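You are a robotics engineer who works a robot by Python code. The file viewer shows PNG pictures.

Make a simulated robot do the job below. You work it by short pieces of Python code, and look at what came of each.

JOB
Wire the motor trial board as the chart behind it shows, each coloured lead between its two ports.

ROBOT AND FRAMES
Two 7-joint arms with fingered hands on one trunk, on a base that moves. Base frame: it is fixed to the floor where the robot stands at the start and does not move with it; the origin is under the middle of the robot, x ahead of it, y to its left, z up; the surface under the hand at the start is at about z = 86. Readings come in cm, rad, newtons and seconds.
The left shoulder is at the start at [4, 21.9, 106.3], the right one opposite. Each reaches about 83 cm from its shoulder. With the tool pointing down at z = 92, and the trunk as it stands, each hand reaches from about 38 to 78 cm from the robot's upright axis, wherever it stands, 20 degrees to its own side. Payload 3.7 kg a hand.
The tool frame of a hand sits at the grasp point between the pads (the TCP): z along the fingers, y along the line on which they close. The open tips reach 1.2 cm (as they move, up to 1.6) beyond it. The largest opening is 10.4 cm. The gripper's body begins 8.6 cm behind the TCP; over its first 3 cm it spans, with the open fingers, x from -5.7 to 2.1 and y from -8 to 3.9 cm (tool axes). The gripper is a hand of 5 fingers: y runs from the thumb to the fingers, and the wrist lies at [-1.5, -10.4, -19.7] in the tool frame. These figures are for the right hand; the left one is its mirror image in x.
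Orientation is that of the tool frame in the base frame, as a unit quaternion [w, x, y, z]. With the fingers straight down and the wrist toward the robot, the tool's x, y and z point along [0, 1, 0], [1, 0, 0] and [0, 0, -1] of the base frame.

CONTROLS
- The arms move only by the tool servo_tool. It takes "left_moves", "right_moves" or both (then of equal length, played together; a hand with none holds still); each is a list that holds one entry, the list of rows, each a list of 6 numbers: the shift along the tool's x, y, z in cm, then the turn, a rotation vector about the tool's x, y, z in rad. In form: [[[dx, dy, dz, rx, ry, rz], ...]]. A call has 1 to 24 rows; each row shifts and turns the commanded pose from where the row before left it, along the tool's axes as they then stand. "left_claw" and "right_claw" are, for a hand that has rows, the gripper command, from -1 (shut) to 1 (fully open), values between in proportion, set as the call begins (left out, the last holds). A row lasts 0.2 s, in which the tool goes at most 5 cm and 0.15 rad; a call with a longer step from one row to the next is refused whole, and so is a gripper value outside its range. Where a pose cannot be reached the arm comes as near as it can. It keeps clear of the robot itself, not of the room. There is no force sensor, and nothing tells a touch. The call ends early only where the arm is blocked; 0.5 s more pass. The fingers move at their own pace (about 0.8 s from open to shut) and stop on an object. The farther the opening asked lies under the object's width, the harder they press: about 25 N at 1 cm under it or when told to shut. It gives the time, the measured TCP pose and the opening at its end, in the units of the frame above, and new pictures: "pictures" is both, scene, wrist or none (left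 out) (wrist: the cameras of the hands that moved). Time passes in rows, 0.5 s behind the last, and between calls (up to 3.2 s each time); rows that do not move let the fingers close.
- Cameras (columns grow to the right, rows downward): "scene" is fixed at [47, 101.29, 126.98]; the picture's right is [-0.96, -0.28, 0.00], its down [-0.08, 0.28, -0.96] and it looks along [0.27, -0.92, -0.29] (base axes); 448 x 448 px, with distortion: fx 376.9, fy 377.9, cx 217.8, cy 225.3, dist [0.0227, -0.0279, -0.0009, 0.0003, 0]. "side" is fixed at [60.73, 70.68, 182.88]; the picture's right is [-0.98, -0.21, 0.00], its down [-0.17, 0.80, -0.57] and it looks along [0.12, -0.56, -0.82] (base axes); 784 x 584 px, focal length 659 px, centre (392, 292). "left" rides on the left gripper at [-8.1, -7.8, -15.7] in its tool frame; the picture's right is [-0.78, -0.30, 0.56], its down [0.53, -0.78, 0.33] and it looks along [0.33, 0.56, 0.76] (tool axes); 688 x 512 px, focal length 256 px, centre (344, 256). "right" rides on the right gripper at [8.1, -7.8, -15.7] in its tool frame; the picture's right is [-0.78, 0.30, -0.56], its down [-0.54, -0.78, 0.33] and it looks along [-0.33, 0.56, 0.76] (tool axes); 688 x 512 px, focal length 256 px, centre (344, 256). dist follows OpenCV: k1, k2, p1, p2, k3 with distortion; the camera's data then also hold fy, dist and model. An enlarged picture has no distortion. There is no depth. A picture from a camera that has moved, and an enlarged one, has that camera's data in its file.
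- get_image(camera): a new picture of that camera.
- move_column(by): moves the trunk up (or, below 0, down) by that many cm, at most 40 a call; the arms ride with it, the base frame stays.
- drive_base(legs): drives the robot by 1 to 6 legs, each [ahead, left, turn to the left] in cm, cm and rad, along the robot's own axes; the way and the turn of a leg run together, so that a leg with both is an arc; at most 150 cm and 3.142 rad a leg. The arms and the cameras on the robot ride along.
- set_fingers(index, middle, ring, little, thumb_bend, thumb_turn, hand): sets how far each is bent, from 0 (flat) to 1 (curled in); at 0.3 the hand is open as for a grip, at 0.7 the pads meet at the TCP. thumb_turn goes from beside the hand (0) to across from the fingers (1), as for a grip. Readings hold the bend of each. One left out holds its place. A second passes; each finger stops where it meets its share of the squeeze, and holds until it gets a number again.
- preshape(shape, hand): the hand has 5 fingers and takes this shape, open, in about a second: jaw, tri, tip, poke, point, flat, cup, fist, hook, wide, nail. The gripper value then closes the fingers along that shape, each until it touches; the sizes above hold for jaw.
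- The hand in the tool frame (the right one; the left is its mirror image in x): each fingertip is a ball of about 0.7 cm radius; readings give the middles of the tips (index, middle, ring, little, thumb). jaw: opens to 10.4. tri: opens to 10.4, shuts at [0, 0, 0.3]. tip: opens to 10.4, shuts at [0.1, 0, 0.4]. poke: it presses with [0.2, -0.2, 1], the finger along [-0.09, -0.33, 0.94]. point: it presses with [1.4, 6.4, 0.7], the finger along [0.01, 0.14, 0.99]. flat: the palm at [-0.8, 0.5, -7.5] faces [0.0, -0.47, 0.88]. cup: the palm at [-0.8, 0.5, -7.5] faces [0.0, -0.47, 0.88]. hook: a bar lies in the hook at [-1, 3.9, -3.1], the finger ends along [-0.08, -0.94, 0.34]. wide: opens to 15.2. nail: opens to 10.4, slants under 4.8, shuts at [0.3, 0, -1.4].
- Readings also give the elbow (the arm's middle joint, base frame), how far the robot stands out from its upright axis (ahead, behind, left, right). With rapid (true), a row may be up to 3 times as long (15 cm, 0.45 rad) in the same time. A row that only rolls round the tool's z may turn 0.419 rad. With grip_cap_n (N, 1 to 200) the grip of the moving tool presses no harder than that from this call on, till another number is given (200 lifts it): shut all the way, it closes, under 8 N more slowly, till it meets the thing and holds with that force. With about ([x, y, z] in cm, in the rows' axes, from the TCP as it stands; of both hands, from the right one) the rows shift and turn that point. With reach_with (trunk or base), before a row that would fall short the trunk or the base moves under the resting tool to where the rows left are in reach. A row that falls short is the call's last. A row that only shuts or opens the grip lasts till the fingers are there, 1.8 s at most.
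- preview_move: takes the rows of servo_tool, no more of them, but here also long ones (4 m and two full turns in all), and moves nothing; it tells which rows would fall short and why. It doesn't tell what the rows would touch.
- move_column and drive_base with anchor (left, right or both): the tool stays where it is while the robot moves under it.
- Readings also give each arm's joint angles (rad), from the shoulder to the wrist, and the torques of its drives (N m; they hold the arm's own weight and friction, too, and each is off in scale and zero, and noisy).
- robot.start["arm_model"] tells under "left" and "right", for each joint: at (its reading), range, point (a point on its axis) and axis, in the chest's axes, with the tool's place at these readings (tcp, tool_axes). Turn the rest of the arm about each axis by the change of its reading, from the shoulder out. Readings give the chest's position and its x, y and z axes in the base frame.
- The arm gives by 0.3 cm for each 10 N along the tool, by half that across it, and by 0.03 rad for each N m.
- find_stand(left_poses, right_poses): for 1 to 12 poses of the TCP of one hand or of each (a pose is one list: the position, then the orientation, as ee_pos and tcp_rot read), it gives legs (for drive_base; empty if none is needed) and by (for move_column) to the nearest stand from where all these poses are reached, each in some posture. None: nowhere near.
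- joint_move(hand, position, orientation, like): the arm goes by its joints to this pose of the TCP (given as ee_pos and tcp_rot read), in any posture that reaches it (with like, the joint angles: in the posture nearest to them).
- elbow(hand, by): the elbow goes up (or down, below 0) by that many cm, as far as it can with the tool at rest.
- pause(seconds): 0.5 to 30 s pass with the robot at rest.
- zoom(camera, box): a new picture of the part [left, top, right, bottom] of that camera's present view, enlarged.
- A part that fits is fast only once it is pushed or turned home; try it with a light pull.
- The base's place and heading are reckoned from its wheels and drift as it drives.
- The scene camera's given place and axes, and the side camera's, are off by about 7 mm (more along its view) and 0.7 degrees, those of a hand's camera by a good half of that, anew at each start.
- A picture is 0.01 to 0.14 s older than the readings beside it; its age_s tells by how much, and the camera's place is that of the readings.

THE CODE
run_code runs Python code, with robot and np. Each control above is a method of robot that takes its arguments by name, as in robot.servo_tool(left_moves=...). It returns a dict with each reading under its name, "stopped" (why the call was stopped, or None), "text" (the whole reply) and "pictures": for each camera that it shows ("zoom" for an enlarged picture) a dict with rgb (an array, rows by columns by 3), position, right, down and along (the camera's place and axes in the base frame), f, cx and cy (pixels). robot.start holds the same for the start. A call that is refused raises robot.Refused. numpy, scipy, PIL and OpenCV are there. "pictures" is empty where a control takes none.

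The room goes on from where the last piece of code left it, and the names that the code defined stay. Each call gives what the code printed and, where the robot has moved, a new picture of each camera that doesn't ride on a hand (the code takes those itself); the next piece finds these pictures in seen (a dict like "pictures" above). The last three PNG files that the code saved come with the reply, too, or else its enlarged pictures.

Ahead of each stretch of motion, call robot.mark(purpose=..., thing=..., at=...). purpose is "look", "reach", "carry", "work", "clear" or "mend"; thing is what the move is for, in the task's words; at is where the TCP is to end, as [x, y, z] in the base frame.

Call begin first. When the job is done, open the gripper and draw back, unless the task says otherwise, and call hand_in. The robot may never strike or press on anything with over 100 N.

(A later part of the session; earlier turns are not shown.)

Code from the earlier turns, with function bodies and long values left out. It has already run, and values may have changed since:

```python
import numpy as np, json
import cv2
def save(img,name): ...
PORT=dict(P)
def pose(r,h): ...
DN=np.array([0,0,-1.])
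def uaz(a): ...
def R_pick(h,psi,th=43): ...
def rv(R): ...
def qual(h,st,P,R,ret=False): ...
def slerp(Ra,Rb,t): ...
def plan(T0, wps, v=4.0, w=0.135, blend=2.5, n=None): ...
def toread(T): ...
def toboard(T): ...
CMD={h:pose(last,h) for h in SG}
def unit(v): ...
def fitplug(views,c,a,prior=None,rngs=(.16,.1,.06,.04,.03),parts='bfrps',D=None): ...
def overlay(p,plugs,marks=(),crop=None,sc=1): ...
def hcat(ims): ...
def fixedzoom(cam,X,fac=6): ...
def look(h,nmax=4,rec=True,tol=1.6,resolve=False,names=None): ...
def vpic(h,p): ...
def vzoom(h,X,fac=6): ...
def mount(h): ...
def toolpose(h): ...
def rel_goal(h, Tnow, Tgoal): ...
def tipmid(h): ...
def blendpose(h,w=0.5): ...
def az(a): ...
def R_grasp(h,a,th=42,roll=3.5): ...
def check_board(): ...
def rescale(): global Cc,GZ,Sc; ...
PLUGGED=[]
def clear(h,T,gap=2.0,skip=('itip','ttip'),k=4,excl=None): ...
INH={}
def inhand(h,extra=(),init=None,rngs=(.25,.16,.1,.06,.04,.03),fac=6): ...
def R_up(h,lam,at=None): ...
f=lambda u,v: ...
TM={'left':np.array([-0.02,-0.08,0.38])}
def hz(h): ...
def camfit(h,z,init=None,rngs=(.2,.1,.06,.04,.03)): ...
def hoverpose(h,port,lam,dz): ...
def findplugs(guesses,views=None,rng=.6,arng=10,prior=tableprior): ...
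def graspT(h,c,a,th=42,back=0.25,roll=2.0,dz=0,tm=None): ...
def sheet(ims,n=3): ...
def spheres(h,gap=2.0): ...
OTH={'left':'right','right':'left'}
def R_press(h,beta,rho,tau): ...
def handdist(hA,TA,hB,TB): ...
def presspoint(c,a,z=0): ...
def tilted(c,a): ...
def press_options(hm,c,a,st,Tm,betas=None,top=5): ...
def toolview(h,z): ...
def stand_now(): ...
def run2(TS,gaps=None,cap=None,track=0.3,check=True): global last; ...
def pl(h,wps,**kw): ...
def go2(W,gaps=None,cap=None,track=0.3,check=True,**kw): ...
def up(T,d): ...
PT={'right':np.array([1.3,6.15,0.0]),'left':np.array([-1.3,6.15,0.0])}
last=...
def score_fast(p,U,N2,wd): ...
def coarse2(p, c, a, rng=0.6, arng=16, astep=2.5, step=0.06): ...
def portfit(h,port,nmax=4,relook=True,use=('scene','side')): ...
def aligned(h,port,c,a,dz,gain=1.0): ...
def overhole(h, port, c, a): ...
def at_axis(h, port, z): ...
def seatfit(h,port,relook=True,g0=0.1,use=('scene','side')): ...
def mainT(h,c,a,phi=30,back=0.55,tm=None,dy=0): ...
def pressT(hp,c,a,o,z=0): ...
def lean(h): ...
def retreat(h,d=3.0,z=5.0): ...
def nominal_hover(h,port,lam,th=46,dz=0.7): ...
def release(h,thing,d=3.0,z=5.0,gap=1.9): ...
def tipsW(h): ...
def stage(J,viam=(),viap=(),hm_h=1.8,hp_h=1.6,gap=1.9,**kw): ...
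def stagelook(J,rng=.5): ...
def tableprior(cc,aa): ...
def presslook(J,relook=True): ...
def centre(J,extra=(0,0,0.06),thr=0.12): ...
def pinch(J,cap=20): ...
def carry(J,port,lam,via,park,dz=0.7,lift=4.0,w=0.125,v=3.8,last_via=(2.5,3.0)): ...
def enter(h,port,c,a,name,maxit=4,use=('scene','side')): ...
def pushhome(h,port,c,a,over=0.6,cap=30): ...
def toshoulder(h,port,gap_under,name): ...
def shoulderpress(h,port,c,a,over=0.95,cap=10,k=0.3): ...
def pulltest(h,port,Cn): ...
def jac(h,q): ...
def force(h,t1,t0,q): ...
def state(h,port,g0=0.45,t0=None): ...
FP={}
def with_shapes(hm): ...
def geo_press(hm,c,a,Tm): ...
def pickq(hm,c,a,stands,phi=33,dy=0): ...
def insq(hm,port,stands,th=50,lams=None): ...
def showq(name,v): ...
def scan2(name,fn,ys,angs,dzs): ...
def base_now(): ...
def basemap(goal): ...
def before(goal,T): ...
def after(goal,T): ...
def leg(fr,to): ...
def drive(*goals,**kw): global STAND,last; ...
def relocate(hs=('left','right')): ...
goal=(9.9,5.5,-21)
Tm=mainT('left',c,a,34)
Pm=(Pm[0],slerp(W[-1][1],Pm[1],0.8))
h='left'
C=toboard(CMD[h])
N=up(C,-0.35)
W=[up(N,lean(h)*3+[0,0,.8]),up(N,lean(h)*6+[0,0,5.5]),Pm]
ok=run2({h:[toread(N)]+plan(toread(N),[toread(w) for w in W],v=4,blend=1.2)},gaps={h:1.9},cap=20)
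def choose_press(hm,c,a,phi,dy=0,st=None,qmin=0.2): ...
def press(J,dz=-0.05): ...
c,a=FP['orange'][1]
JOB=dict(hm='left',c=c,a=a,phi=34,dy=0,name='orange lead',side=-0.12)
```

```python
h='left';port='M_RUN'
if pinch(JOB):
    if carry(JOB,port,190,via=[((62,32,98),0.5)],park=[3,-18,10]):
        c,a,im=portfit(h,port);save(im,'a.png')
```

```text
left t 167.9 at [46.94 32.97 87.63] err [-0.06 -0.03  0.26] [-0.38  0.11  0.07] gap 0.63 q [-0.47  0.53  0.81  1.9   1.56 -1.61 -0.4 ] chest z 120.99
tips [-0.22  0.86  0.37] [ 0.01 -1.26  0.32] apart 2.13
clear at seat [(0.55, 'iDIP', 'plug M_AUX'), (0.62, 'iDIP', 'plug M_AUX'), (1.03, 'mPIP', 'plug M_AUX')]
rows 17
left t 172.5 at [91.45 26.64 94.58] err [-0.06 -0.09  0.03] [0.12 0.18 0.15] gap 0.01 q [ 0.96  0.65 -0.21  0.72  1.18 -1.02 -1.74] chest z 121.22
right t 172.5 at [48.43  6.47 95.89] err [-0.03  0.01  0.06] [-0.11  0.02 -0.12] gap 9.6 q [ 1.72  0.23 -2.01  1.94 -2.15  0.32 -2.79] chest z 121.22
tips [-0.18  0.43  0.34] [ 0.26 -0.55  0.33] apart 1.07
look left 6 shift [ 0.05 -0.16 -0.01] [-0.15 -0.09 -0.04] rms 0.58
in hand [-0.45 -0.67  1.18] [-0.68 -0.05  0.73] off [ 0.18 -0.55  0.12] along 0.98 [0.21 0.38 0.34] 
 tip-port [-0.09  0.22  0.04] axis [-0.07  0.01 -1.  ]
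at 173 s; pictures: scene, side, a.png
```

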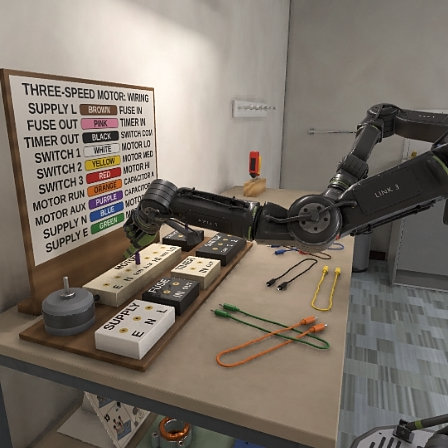

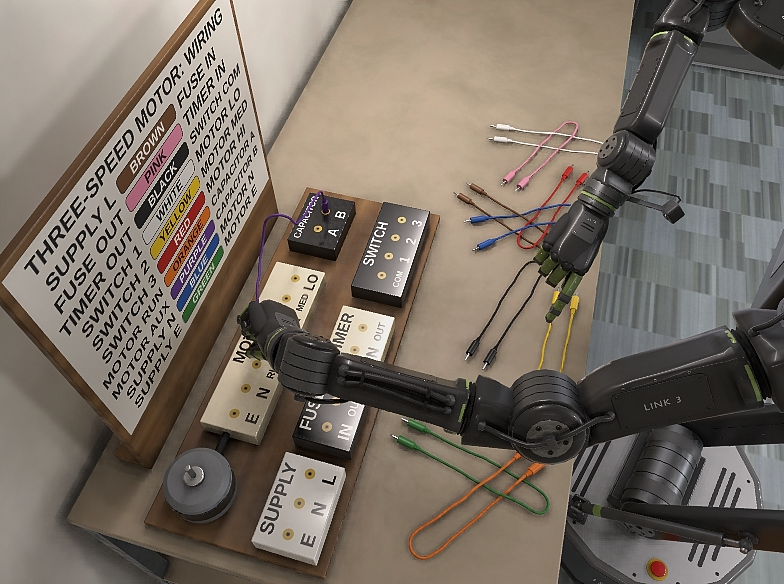

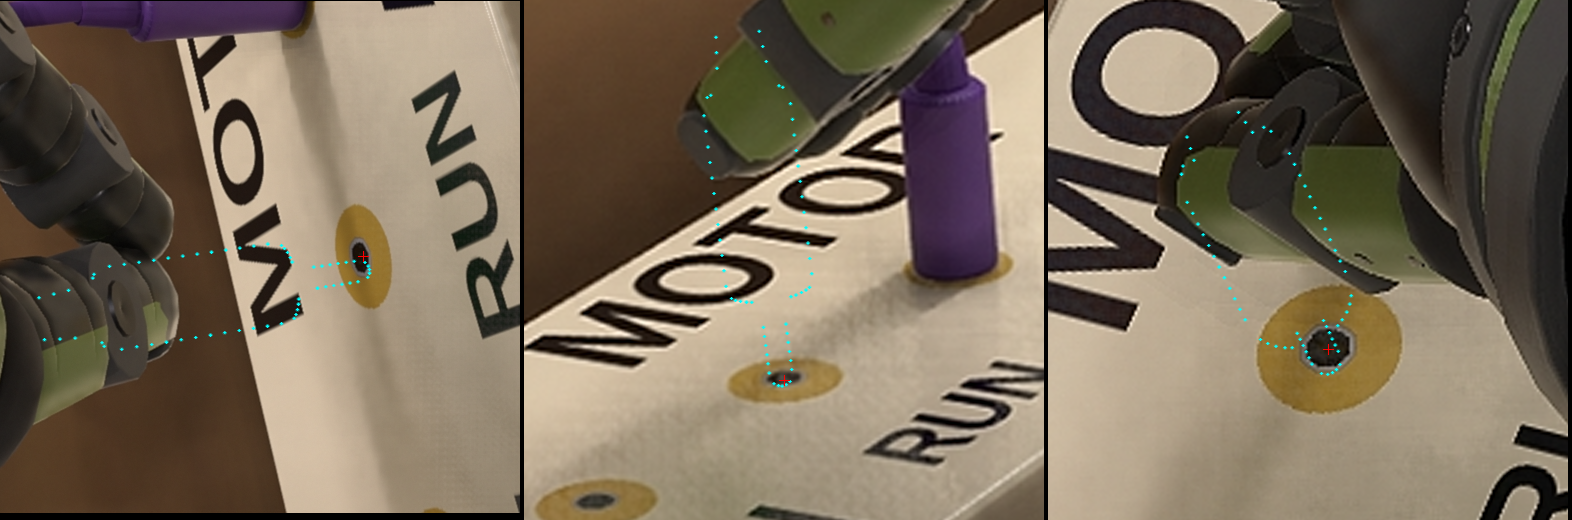

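```python
FP['orange'],im=findplugs([(48.6,30.5,-130),(47,32.4,-130)],rng=.8,arng=15);save(im,'a.png')
```

```text
plug [49.68 30.86 86.31] -116.4 [0.28 0.38]
plug [47.15 32.52 86.43] -131.5 [0.41 0.85]
at 173 s; pictures: a.png
```

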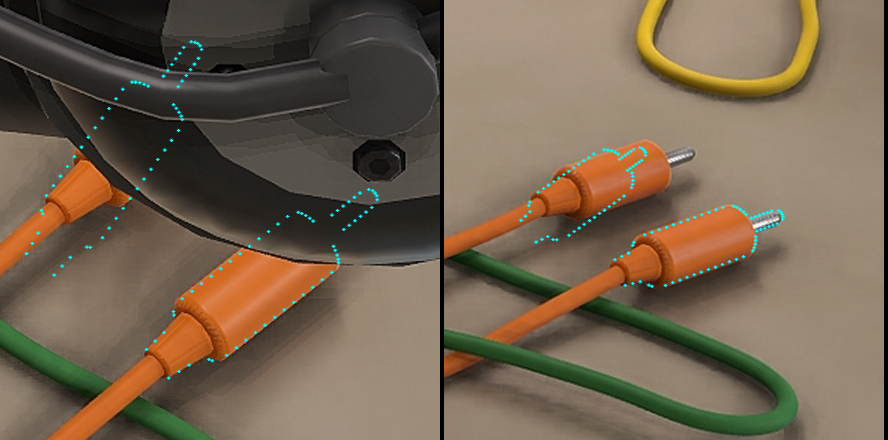

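```python
def stage(J,viam=(),viap=(),hm_h=1.8,hp_h=1.6,gap=1.9,purpose='reach',**kw):
    hm=J['hm'];hp=OTH[hm];Tm=mainT(hm,J['c'],J['a'],J['phi'],dy=J['dy']);Tp=pressT(hp,J['c'],J['a'],J['po'])
    robot.mark(purpose=purpose,thing=J['name'],at=Tm[0].tolist())
    back=-Tp[1][:,1]*[1,1,0]*2
    ok=go2({hm:list(viam)+[up(Tm,6),up(Tm,hm_h)],hp:list(viap)+[up(Tp,back+[0,0,7]),up(Tp,hp_h)]},gaps={hm:gap},**kw)
    if not ok: return False
    return stagelook(J)
def mainT(h,c,a,phi=30,back=0.6,tm=None,dy=0):
    c2,a2=tilted(c,a);R=R_pick(h,az(a)+dy,phi);return c2-back*a2+[0,0,MZ]-R@(TM[h] if tm is None else tm),R
MZ=-0.06
c,a=FP['orange'][1];JOB.update(c=c,a=a,side=-0.05)
C=toboard(CMD['left']);Tm=mainT('left',c,a,34)
stage(JOB,viam=[up(C,[-4,0,3]),(np.array([64,32,98.]),slerp(C[1],Tm[1],.6))],gap=1.7,purpose='mend')
```

```text
left t 176.4 at [47.35 33.11 89.1 ] err [0.11 0.14 0.07] [ 0.1  -0.1   0.14] gap 1.53 q [-0.46  0.6   0.8   1.9   1.61 -1.63 -0.4 ] chest z 121.03
right t 176.4 at [45.2  24.59 87.62] err [-0.08  0.06  0.02] [0.24 0.11 0.11] gap 9.6 q [ 1.09 -0.2  -1.73  1.59 -2.49  0.73 -2.89] chest z 121.03
look right 0 shift [0. 0. 0.] [0. 0. 0.] rms 0.00
look left 14 shift [ 0.02 -0.18 -0.08] [ 0.04 -0.02  0.06] rms 0.46
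left [47.18 32.46 86.43] -130.7 [0.59]
right [47.08 32.57 86.44] -129.9 [0.59]
at 176 s; pictures: scene, side, a.png
```

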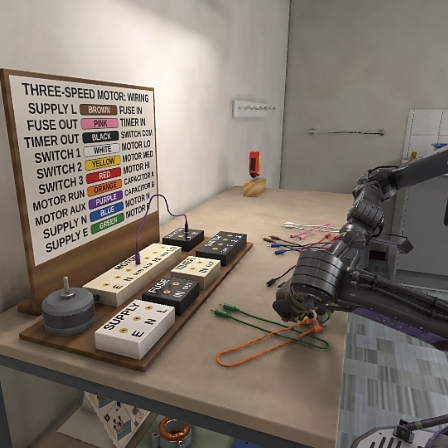

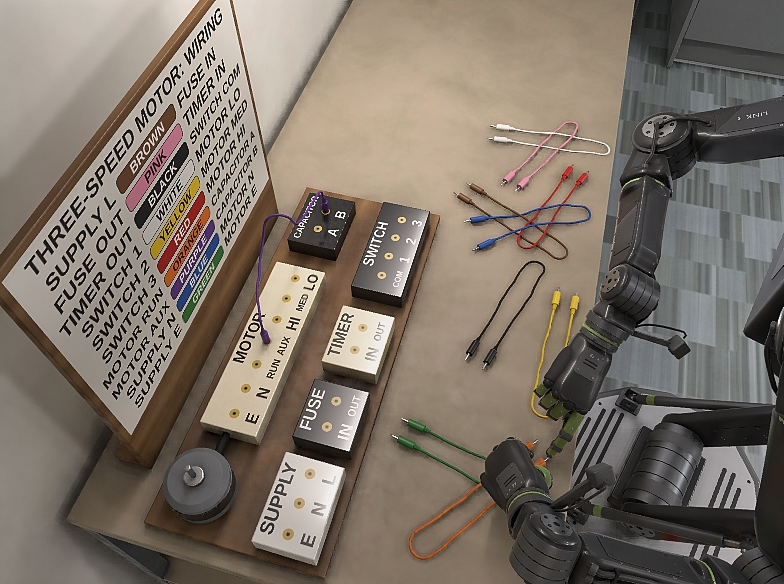

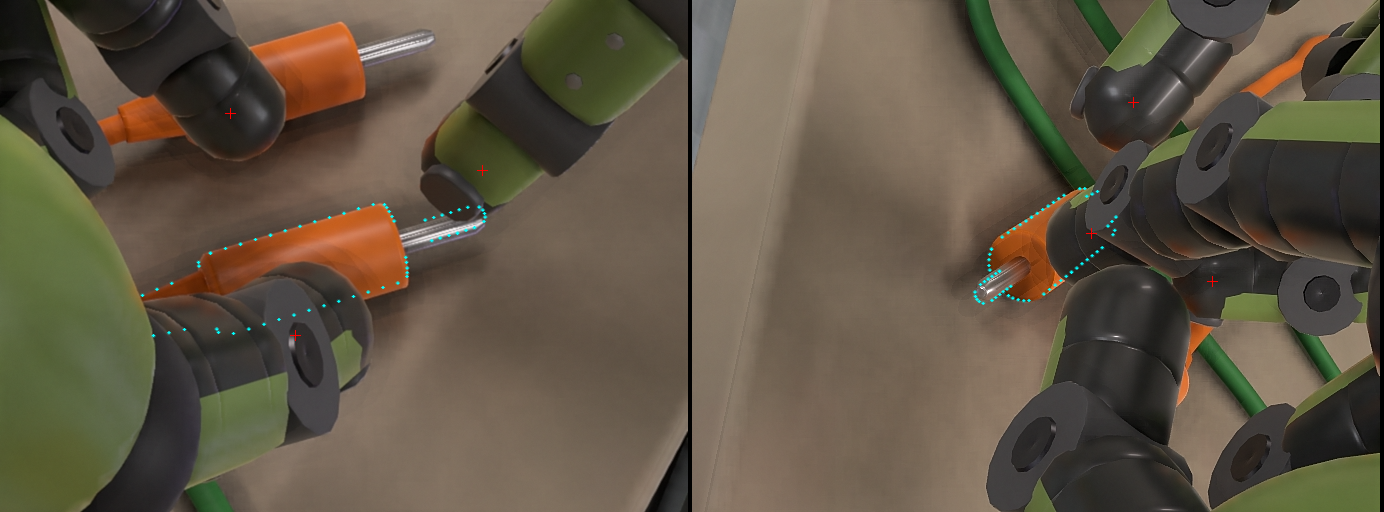

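```python
def duo(J,c,a,parts='bfrps'):
    hm=J['hm'];hp=OTH[hm];zm=vzoom(hm,c+a*.7,6);zp=vzoom(hp,c+a*.7,6)
    for nm,vs in(('both',[zm,zp]),('main alone',[zm])):
        cc,aa,inl=fitplug(vs,c,a,rngs=(.08,.05,.03),parts=parts);T=toolpose(hm);g=T[0]+T[1]@tipmid(hm);d=cc-g
        print('  ',nm,cc,'nose %.1f'%np.degrees(-np.arcsin(aa[2])),inl,'axis-tips',d-(d@aa)*aa)
duo(JOB,*JOB['fit']['left'][:2])
press(JOB);duo(JOB,*JOB['tilt'],parts='bfrs')
```

```text
both [47.15 32.52 86.58] nose 3.1 [0.57 0.33] axis-tips [ 0.01  0.12 -1.88]
   main alone [47.17 32.47 86.47] nose 2.7 [0.57] axis-tips [ 0.04  0.09 -2.  ]
left t 177.7 at [46.91 32.98 87.53] err [-0.19  0.08  0.14] [-0.04 -0.18 -0.38] gap 1.53 q [-0.47  0.58  0.78  1.88  1.59 -1.61 -0.43] chest z 121.03
right t 177.7 at [45.49 24.58 86.14] err [0.05 0.06 0.11] [0.05 0.02 0.03] gap 0.01 q [ 1.07 -0.21 -1.75  1.56 -2.51  0.7  -2.89] chest z 121.03
look right 0 shift [0. 0. 0.] [0. 0. 0.] rms 0.00
look left 13 shift [-0.03 -0.2  -0.05] [ 0.07  0.04 -0.04] rms 0.51
plug [47.01 32.51 86.72] az -130.8 [0.66] | axis - tips [-0.04  0.08 -0.12] along 0.36 yaw 0.2 presser [0.04 0.06 0.99]
   both [46.99 32.49 86.74] nose 22.1 [0.59 0.16] axis-tips [-0.07  0.08 -0.06]
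   main alone [46.73 32.98 87.91] nose 30.2 [0.89] axis-tips [-0.76 -0.02  0.75]
at 178 s; pictures: scene, side, a.png
```

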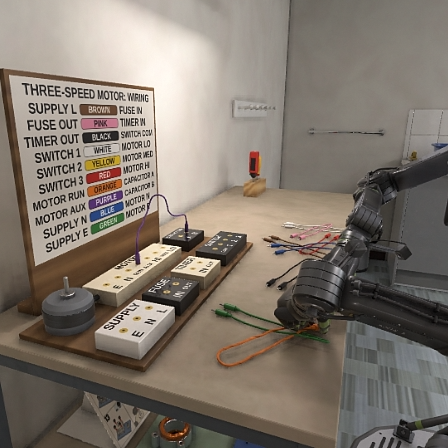

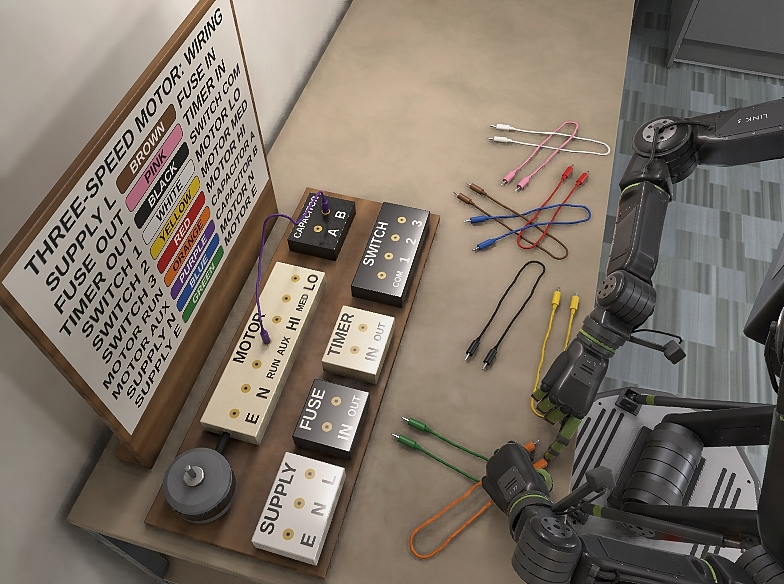

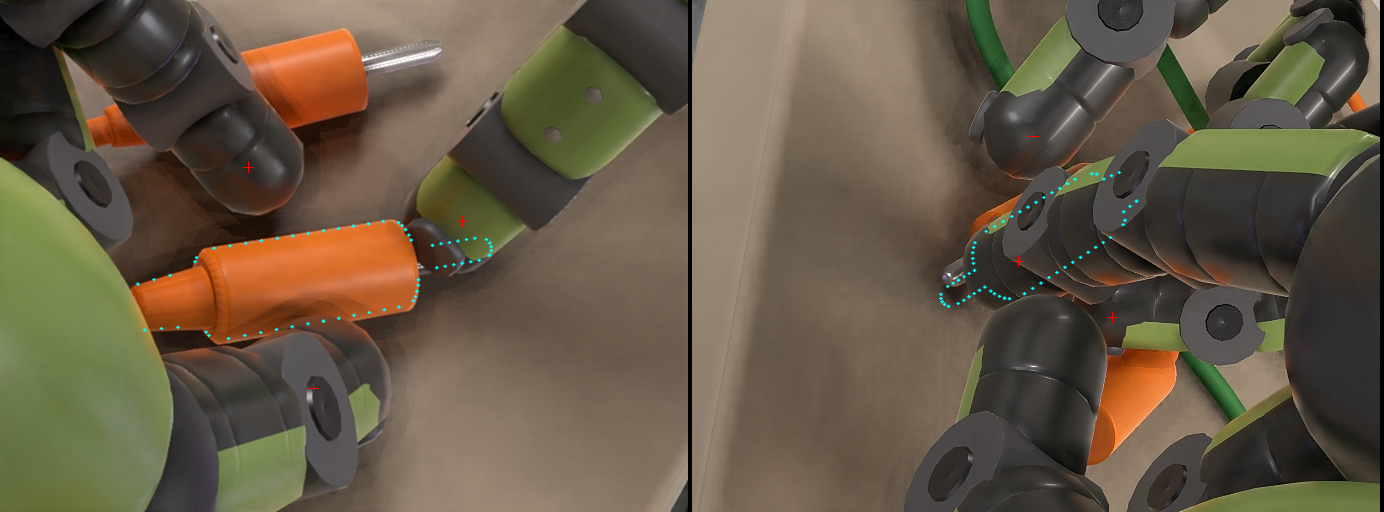

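```python
h='left';c,a=JOB['tilt']
d=np.array([-0.03,0.05,-0.2])-0.2*a
run2({h:[toread(up(toboard(CMD[h]),d))]},track=0,check=False);presslook(JOB);im0=cv2.imread('a.png')[...,::-1]
print(last['left_fingertips'][0],last['left_fingertips'][4],last['right_fingertips'][0],last['left_joint torques'])
```

```text
left t 178.6 at [47.12 33.16 87.39] err [-0.07  0.06  0.15] [-0.02 -0.13 -0.23] gap 1.53 q [-0.47  0.58  0.78  1.87  1.59 -1.61 -0.45] chest z 121.03
look right 0 shift [0. 0. 0.] [0. 0. 0.] rms 0.00
look left 14 shift [-0.02 -0.16 -0.11] [ 0.01 -0.01 -0.05] rms 0.60
plug [47.02 32.56 86.72] az -133.3 [0.7] | axis - tips [ 0.03 -0.07  0.09] along 0.50 yaw -2.2 presser [-0.04 -0.08  0.93]
[0.02, 1.54, 0.41] [0.08, -1.62, 0.23] [1.45, 6.27, -0.03] [-0.16, 8.68, 5.44, 2.68, 0.85, 0.2, -0.07]
at 184 s; pictures: scene, side, a.png
```

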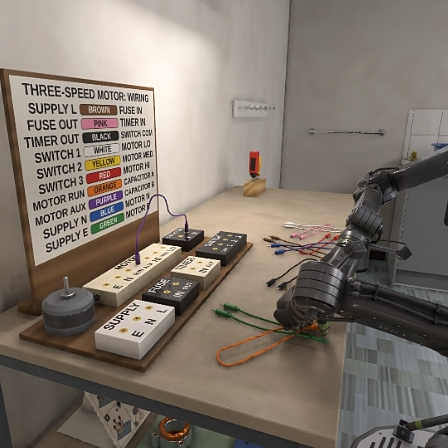

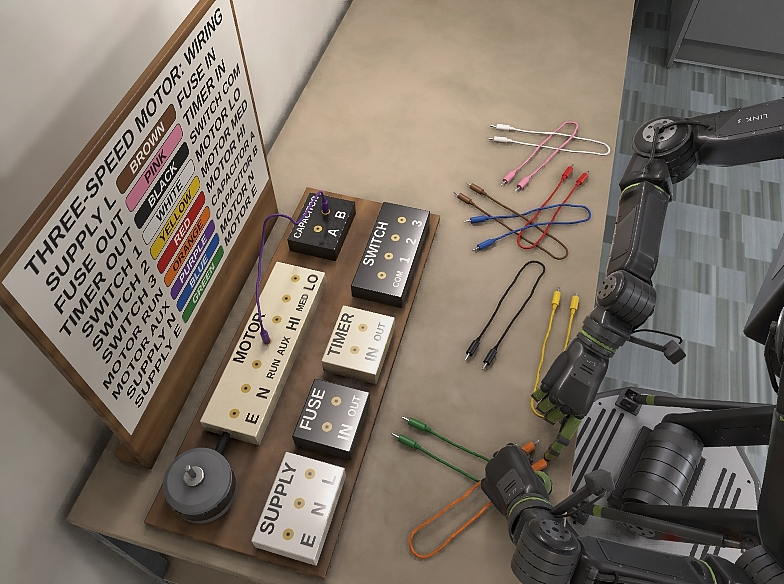

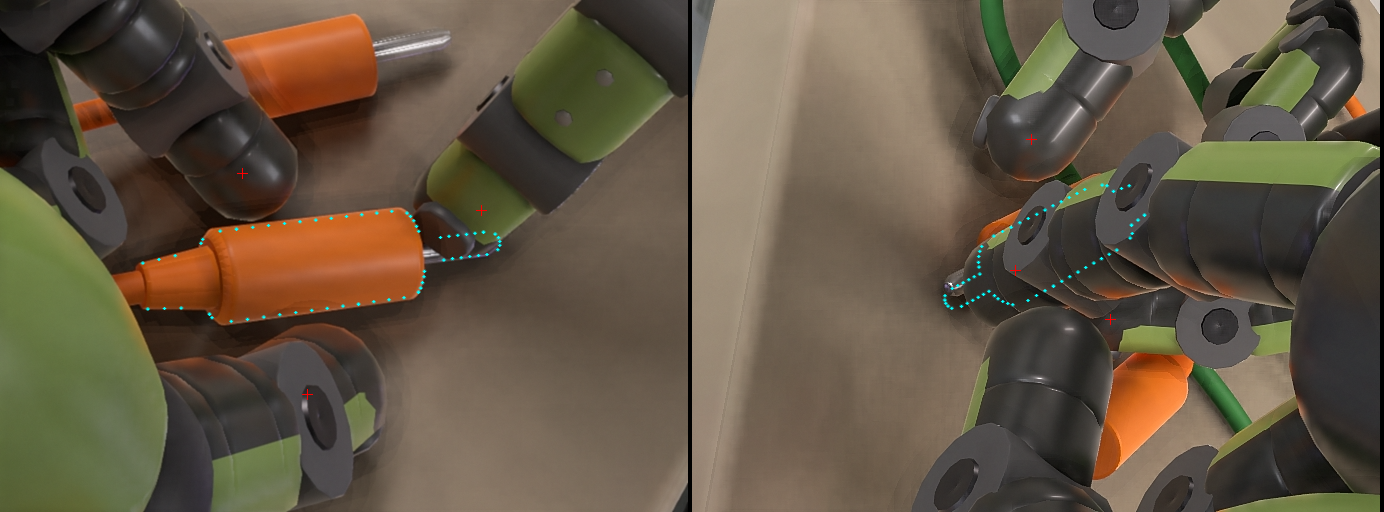

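```python
def liftcheck(J,lift=2.5):
    hm=J['hm'];hp=OTH[hm];C=toboard(CMD[hm]);Cp=toboard(CMD[hp]);b=-Cp[1][:,1]*[1,1,0]
    robot.mark(purpose='carry',thing=J['name'],at=(C[0]+[0,0,lift]).tolist())
    run2({hm:[toread(up(C,z)) for z in(0,lift*.35,lift)],hp:[toread(up(Cp,b*u+[0,0,z])) for u,z in((.2,.6),(.9,2),(1.8,lift+1.3))]},check=False,track=0)
    f=np.array(last[hm+'_fingertips']);ap=np.linalg.norm(f[0]-f[4]);print('tips',f[0],f[4],'apart %.2f'%ap)
    ct,at=INH[hm];at=unit(at*[1,.5,1]);tm=tipmid(hm);INH[hm]=(tm+((ct-tm)@at)*at,at)
    z=hz(hm);o,R=mount(hm);q=dict(z);q['position']=o;q['right'],q['down'],q['along']=R.T
    if ap>1.6: INH[hm]=coarse2(q,*INH[hm],.4,12);q,im=camfit(hm,z,rngs=(.12,.08,.05,.03))
    else: im=z['rgb']
    return ap>1.6,im
pinch(JOB);z0=hz('left')
ok,im=liftcheck(JOB);save(hcat([z0['rgb'],im]),'a.png')
```

```text
left t 189.3 at [47.14 33.12 87.36] err [-0.05  0.02  0.12] [-0.02 -0.13 -0.23] gap 0.9 q [-0.47  0.58  0.78  1.87  1.59 -1.61 -0.44] chest z 121.03
tips [-0.09  0.86  0.43] [ 0.01 -1.1   0.29] apart 1.97
left t 190.6 at [47.1  33.25 89.72] err [-0.09  0.15 -0.02] [ 0.08 -0.09 -0.26] gap 1.0 q [-0.47  0.61  0.81  1.92  1.62 -1.63 -0.38] chest z 121.03
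right t 190.6 at [45.01 22.84 90.05] err [-0.08  0.04  0.22] [-0.17  0.05 -0.01] gap 9.6 q [ 1.15 -0.15 -1.71  1.68 -2.45  0.77 -2.87] chest z 121.03
tips [-0.09  0.86  0.43] [-0.02 -1.17  0.21] apart 2.04
t 190.6 c [-0.28 -0.09  0.38] a [-0.65 -0.05  0.76] theta 49.2 off-line 0.15 along 0.19 [0.74] tip px [520.53 175.42] gap 1.0
at 191 s; pictures: scene, side, a.png
```

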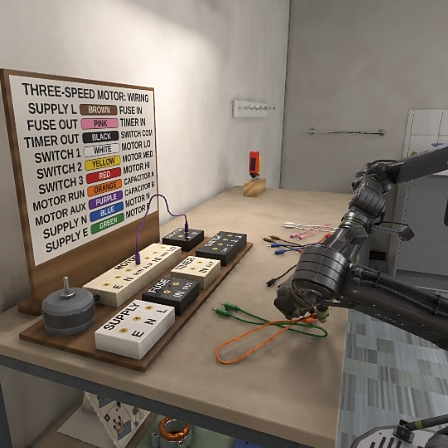

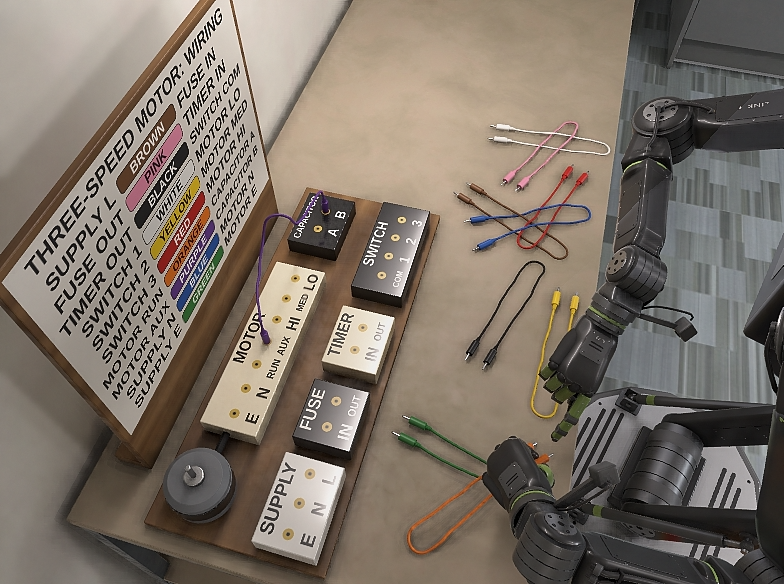

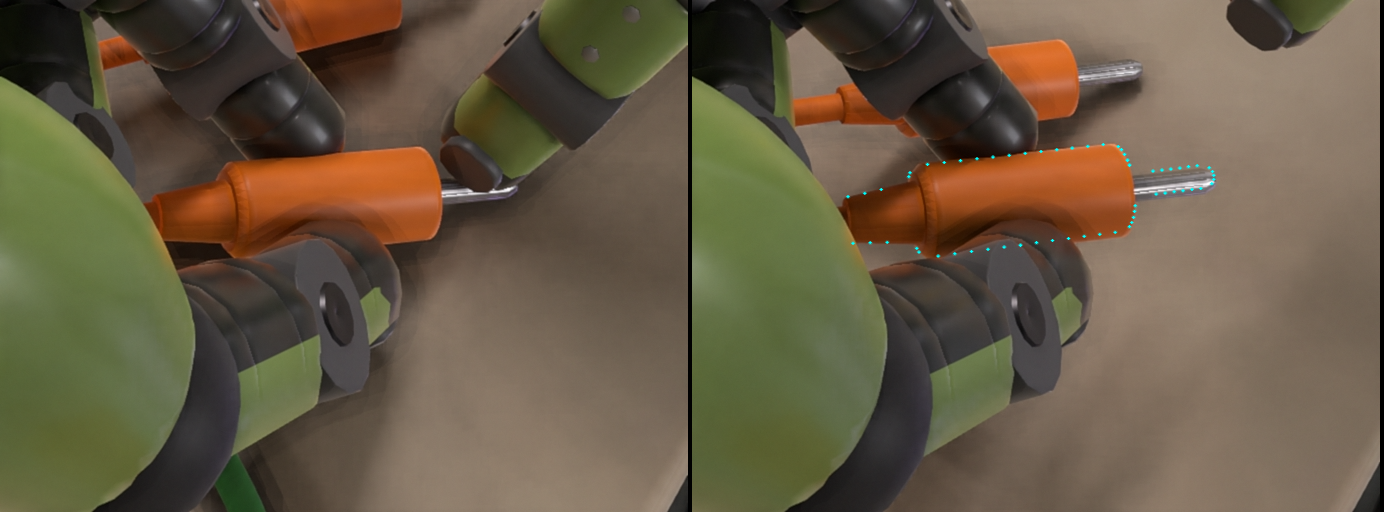

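```python
def carry(J,port,lam,via,park,dz=0.7,lift=3.0,w=0.125,v=3.8,last_via=(2.5,3.0),parkR=None):
    hm=J['hm'];hp=OTH[hm];ct,at=INH[hm];at2=unit(at*[1,0.6,1]);tm=tipmid(hm);INH[hm]=(tm+((ct-tm)@at)*at2,at2)
    H=hoverpose(hm,port,lam,dz);C=toboard(CMD[hm]);print('clear at seat',clear(hm,up(H,-dz-1.4),1.1,k=3))
    robot.mark(purpose='carry',thing=J['name']+' to '+port,at=H[0].tolist())
    W=([(C[0]+[0,0,lift],slerp(C[1],H[1],0.06))] if lift else [])+[(np.array(p,float),slerp(C[1],H[1],f)) for p,f in via]+[up(H,uaz(lam)*last_via[0]+[0,0,last_via[1]]),H]
    TS={hm:pl(hm,W,w=w,v=v)}
    if park is not None:
        Cp=toboard(CMD[hp]);TS[hp]=pl(hp,[(Cp[0]+park,Cp[1] if parkR is None else parkR)],v=3.2)
    print('rows',len(TS[hm]));ok=run2(TS)
    if ok:
        f=np.array(last[hm+'_fingertips']);ap=np.linalg.norm(f[0]-f[4]);print('tips',f[0],f[4],'apart %.2f'%ap);ok=ap>1.6
    return ok
h='left';port='M_RUN'
z=hz(h);q,im1=camfit(h,z,rngs=(.12,.08,.05,.03))
if carry(JOB,port,190,via=[((62,32,98),0.5)],park=[3,-16,6]):
    c,a,im=portfit(h,port);save(sheet([im1,im],1),'a.png')
```

```text
t 190.6 c [-0.28 -0.09  0.38] a [-0.65 -0.05  0.76] theta 49.3 off-line 0.15 along 0.19 [0.72] tip px [520.43 175.43] gap 1.0
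clear at seat [(0.45, 'iDIP', 'plug M_AUX'), (0.65, 'mPIP', 'plug M_AUX'), (0.67, 'iDIP', 'plug M_AUX')]
rows 16
left t 195.2 at [91.34 26.71 94.65] err [-0.14 -0.06  0.26] [-0.14  0.21 -0.24] gap 0.74 q [ 0.93  0.66 -0.21  0.78  1.2  -1.   -1.74] chest z 121.12
right t 195.2 at [48.14  6.9  95.92] err [-0.03  0.09  0.08] [-0.07 -0.08  0.  ] gap 9.6 q [ 1.71  0.23 -1.99  1.96 -2.17  0.35 -2.77] chest z 121.12
tips [-0.16  0.86  0.43] [-0.08 -1.31  0.26] apart 2.18
look left 4 shift [ 0.17 -0.13  0.06] [-0.11  0.05 -0.02] rms 0.77
in hand [-0.25 -0.1   0.57] [-0.61 -0.03  0.79] off [0.02 0.13 0.02] along 0.25 [0.79 0.67 0.33] 
 tip-port [ 0.   -0.23  0.63] axis [ 0.05  0.01 -1.  ]
at 196 s; pictures: scene, side, a.png
```

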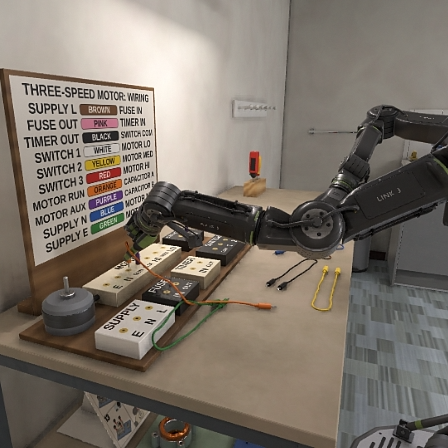

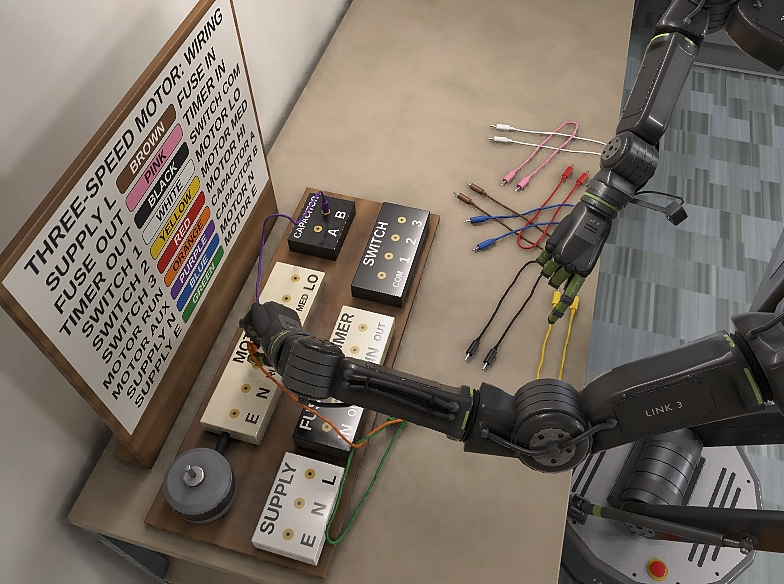

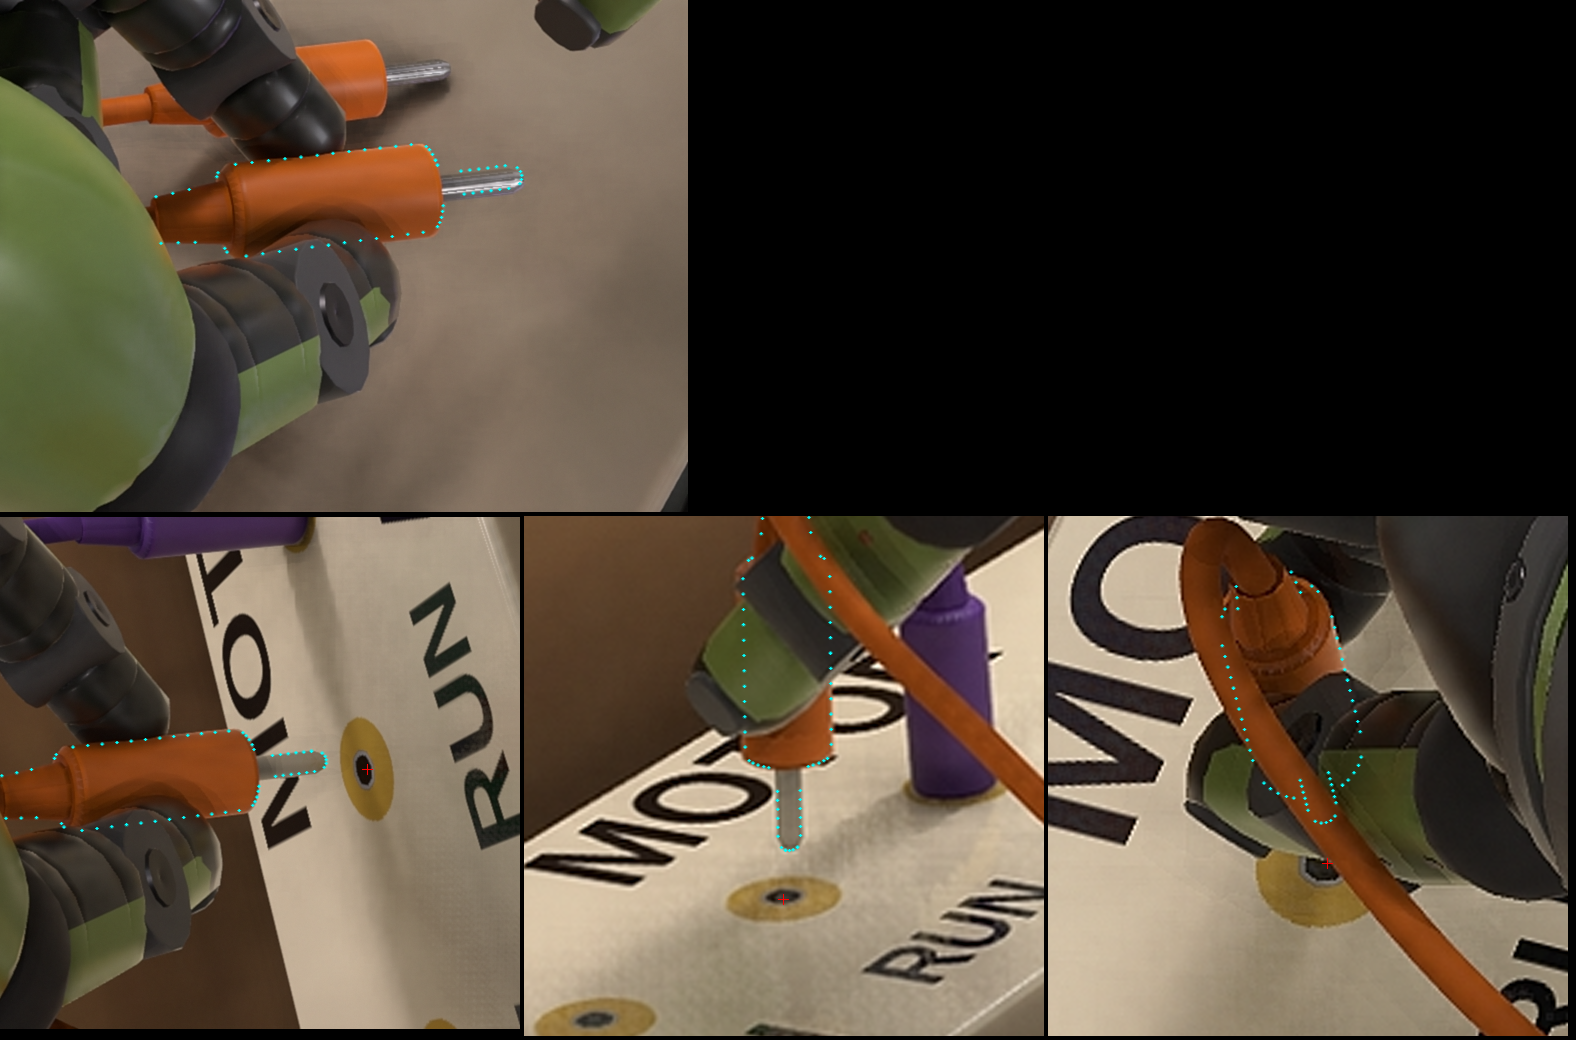

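```python
def grip_on_axis(h,c,a):
    T=toolpose(h);g=T[0]+T[1]@tipmid(h);return c+((g-c)@a)*a
def seatlook(h,port,g0,use=('scene','side')):
    P_=PORT[port];look(h,3,rec=False,tol=1.2)
    z=vzoom(h,P_+[0,0,2.0],5);ex=[fixedzoom(k,P_+[0,0,2]) for k in use];T=toolpose(h)
    c,a=coarse2(z,T[0]+T[1]@INH[h][0],unit(T[1]@INH[h][1]+DN),.45,6)
    c,a,inl=fitplug([z]+ex,c,a,parts='bfrs',rngs=(.15,.08,.05,.03),prior=lambda cc,aa:np.r_[(cc+aa*1.9-P_)[:2]/0.05,aa[:2]/0.06])
    INH[h]=(T[1].T@(c-T[0]),T[1].T@a);gap=(c+1.35*a-P_)[2];d=c-(T[0]+T[1]@tipmid(h));M=toboard(pose(last,h));C=toboard(CMD[h])
    print('  gap %.2f'%gap,'top leans',np.degrees(-a[:2]).round(1),inl,'off',d-(d@a)*a,'along %.2f'%(d@a),'read-cmd',M[0]-C[0],'fgap',last[h+'_finger_gap'])
    return gap,c,a,hcat([overlay(p,[(c,a)],[P_],crop=(P_+[0,0,2],200),sc=s) for p,s in zip([z]+ex,(1,3.5,2.5))])
def seat(h,port,c,a,steps=(0.5,0.85),use=('scene','side'),cap=25):
    P_=PORT[port];rem=(c+1.35*a-P_)[2];C=toboard(CMD[h]);E0[h]=toboard(pose(last,h))[0]-C[0];ims=[]
    d=(P_-grip_on_axis(h,c,a))*[1,1,0];t0=np.array(last[h+'_joint torques'])
    run2({h:[toread(up(C,d*f+[0,0,-z])) for f,z in((.7,(rem-.45)*.6),(1,rem-.35),(1,rem+steps[0]))]},cap=cap,track=0,check=False)
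    gap,c,a,im=seatlook(h,port,0.4,use);ims.append(im);print('  force',force(h,last[h+'_joint torques'],t0,np.array(last[h+'_joint angles'])))
    for s in steps[1:]:
        if gap<0.07: break
        hg=(grip_on_axis(h,c,a)-P_)[2]+0.5;d=np.clip(a*[1,1,0]*hg*1.4,-.3,.3);C=toboard(CMD[h])
        run2({h:[toread(up(C,d*.8+[0,0,-s*.45])),toread(up(C,d+[0,0,-s]))]},track=0,check=False)
        gap,c,a,im=seatlook(h,port,0.1,use);ims.append(im);print('  force',force(h,last[h+'_joint torques'],t0,np.array(last[h+'_joint angles'])))
    return gap,c,a,ims
E0={}
ok,c,a,ims=enter(h,port,c,a,'orange lead')
print(ok)
if ok:
    gap,c,a,im2=seat(h,port,c,a);ims+=im2
save(sheet(ims[-3:],1),'a.png')
```

```text
left t 196.8 at [91.41 26.99 94.1 ] err [-0.02  0.01  0.08] [-0.14  0.14 -0.06] gap 0.74 q [ 0.93  0.66 -0.21  0.76  1.21 -0.99 -1.76] chest z 121.12
look left 4 shift [ 0.05 -0.17 -0.01] [-0.01 -0.06 -0.07] rms 0.62
in hand [-0.25 -0.09  0.57] [-0.62 -0.04  0.78] off [0.03 0.14 0.03] along 0.25 [0.87 0.75 0.33] 
 tip-port [0.01 0.03 0.12] axis [ 0.03  0.01 -1.  ]
left t 197.6 at [91.44 26.91 93.63] err [ 0.01 -0.05  0.15] [-0.07 -0.11 -0.16] gap 0.75 q [ 0.92  0.65 -0.21  0.75  1.21 -0.98 -1.77] chest z 121.12
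look left 4 shift [-0.01 -0.2  -0.01] [-0.15  0.01 -0.03] rms 0.75
in hand [-0.22 -0.09  0.54] [-0.62 -0.04  0.78] off [-0.01  0.09 -0.01] along 0.25 [0.77 0.72 0.28] 
 tip-port [ 0.   -0.02 -0.33] axis [ 0.04  0.01 -1.  ]
True
left t 198.7 at [91.39 26.94 92.85] err [-0.15 -0.08  0.94] [-0.34 -0.49 -0.02] gap 0.61 q [ 0.92  0.64 -0.2   0.71  1.22 -0.96 -1.82] chest z 121.02
look left 4 shift [ 0.1  -0.13  0.17] [-0.06 -0.03  0.02] rms 0.79
  gap 0.45 top leans [ 0.8 -2.4] [0.77 0.64 0.36] off [ 0.02 -0.16 -0.01] along 0.12 read-cmd [-0.15 -0.08  0.94] fgap 0.61
  force [-0.52 -1.1   9.55]
left t 199.5 at [91.32 26.95 92.21] err [-0.17 -0.21  1.15] [-0.53 -0.77 -0.09] gap 0.55 q [ 0.92  0.63 -0.19  0.68  1.23 -0.95 -1.85] chest z 120.98
look left 4 shift [ 0.03 -0.17  0.02] [-0.03 -0.01  0.11] rms 0.63
  gap 0.02 top leans [ 1.4 -1.6] [0.7  0.64 0.41] off [ 0.03 -0.19 -0.01] along 0.02 read-cmd [-0.17 -0.21  1.15] fgap 0.55
  force [-2.1  -1.41 14.22]
at 199 s; pictures: scene, side, a.png
```

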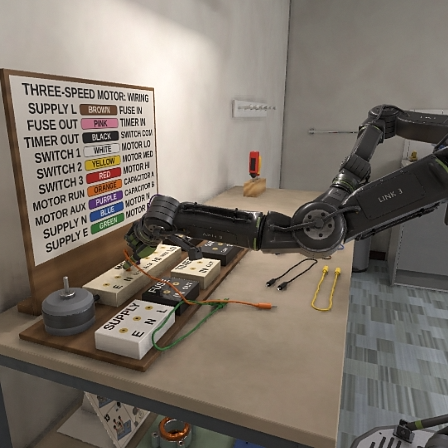

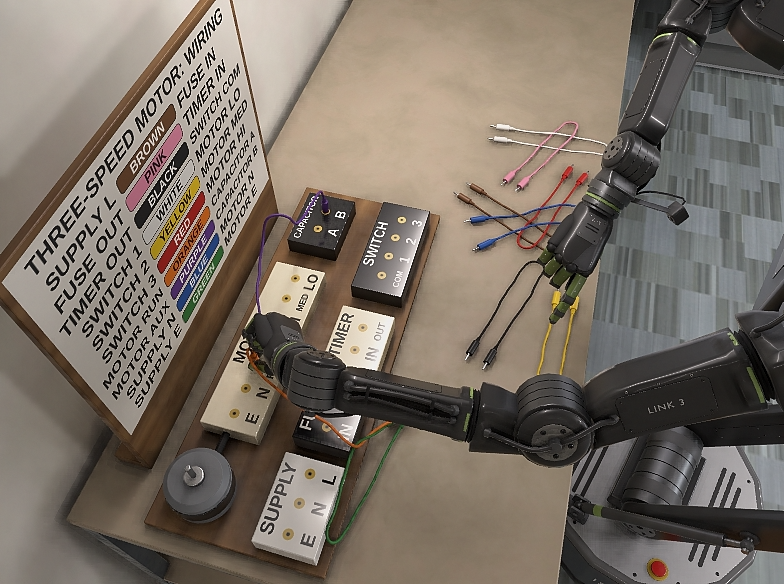

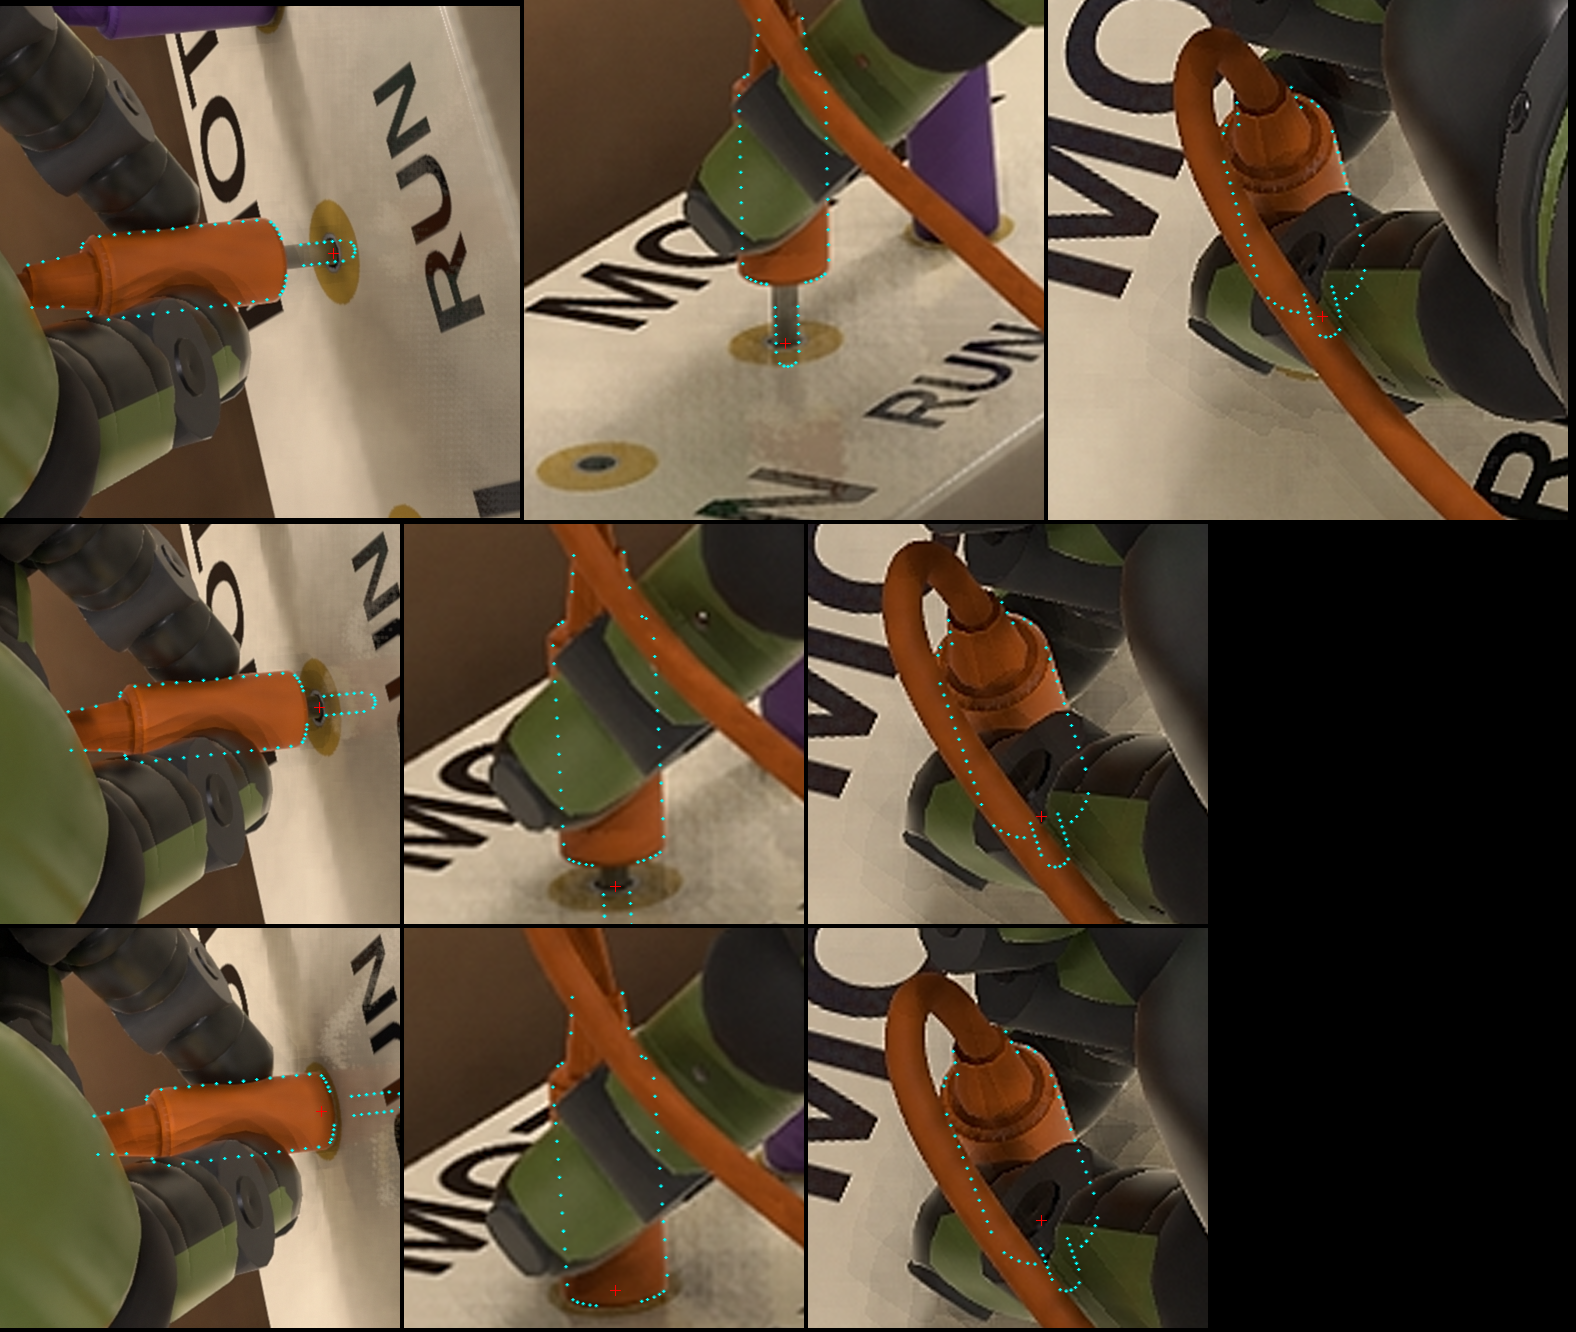

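```python
def pull(h,port,name,dz=0.38,use=('scene','side')):
    C=toboard(CMD[h]);M=toboard(pose(last,h));N=(M[0]-E0[h]*[1,1,0]+[0,0,0.05],C[1]);d=N[0]-C[0];t0=None
    robot.mark(purpose='work',thing=name+' in '+port+', light pull',at=(N[0]+[0,0,dz]).tolist())
    run2({h:[toread(up(C,d*.6)),toread(up(N,0.1)),toread(up(N,dz+0.1))]},track=0,check=False)
    g,c,a,im=seatlook(h,port,0.05,use)
    if g<0.1 and port not in PLUGGED: PLUGGED.append(port)
    NEUT[h]=up(N,0.1);return g,im
NEUT={}
g,im=pull(h,port,'orange lead');print(PLUGGED);save(im,'a.png')
X=np.array([68,36,88.])
save(hcat([fixedzoom('side',X,3)['rgb'],cv2.resize(fixedzoom('scene',X,2.8)['rgb'],None,fx=1.6,fy=1.6)]),'b.png')
save(hcat([robot.get_image(camera=k)['pictures'][k]['rgb'] for k in('left','right')]),'c.png')
```

```text
left t 200.3 at [91.36 26.96 92.44] err [ 0.05 -0.04 -0.3 ] [-0.    0.26 -0.12] gap 0.52 q [ 0.91  0.65 -0.2   0.74  1.21 -0.97 -1.79] chest z 120.99
look left 4 shift [-0.08 -0.24  0.07] [-0.04  0.   -0.01] rms 0.88
  gap 0.03 top leans [-1.3  0.1] [0.66 0.57 0.36] off [ 0.08 -0.15  0.  ] along 0.20 read-cmd [ 0.05 -0.04 -0.3 ] fgap 0.52
['CAP_B', 'M_AUX', 'M_RUN']
at 200 s; pictures: scene, side, a.png, b.png, c.png
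```

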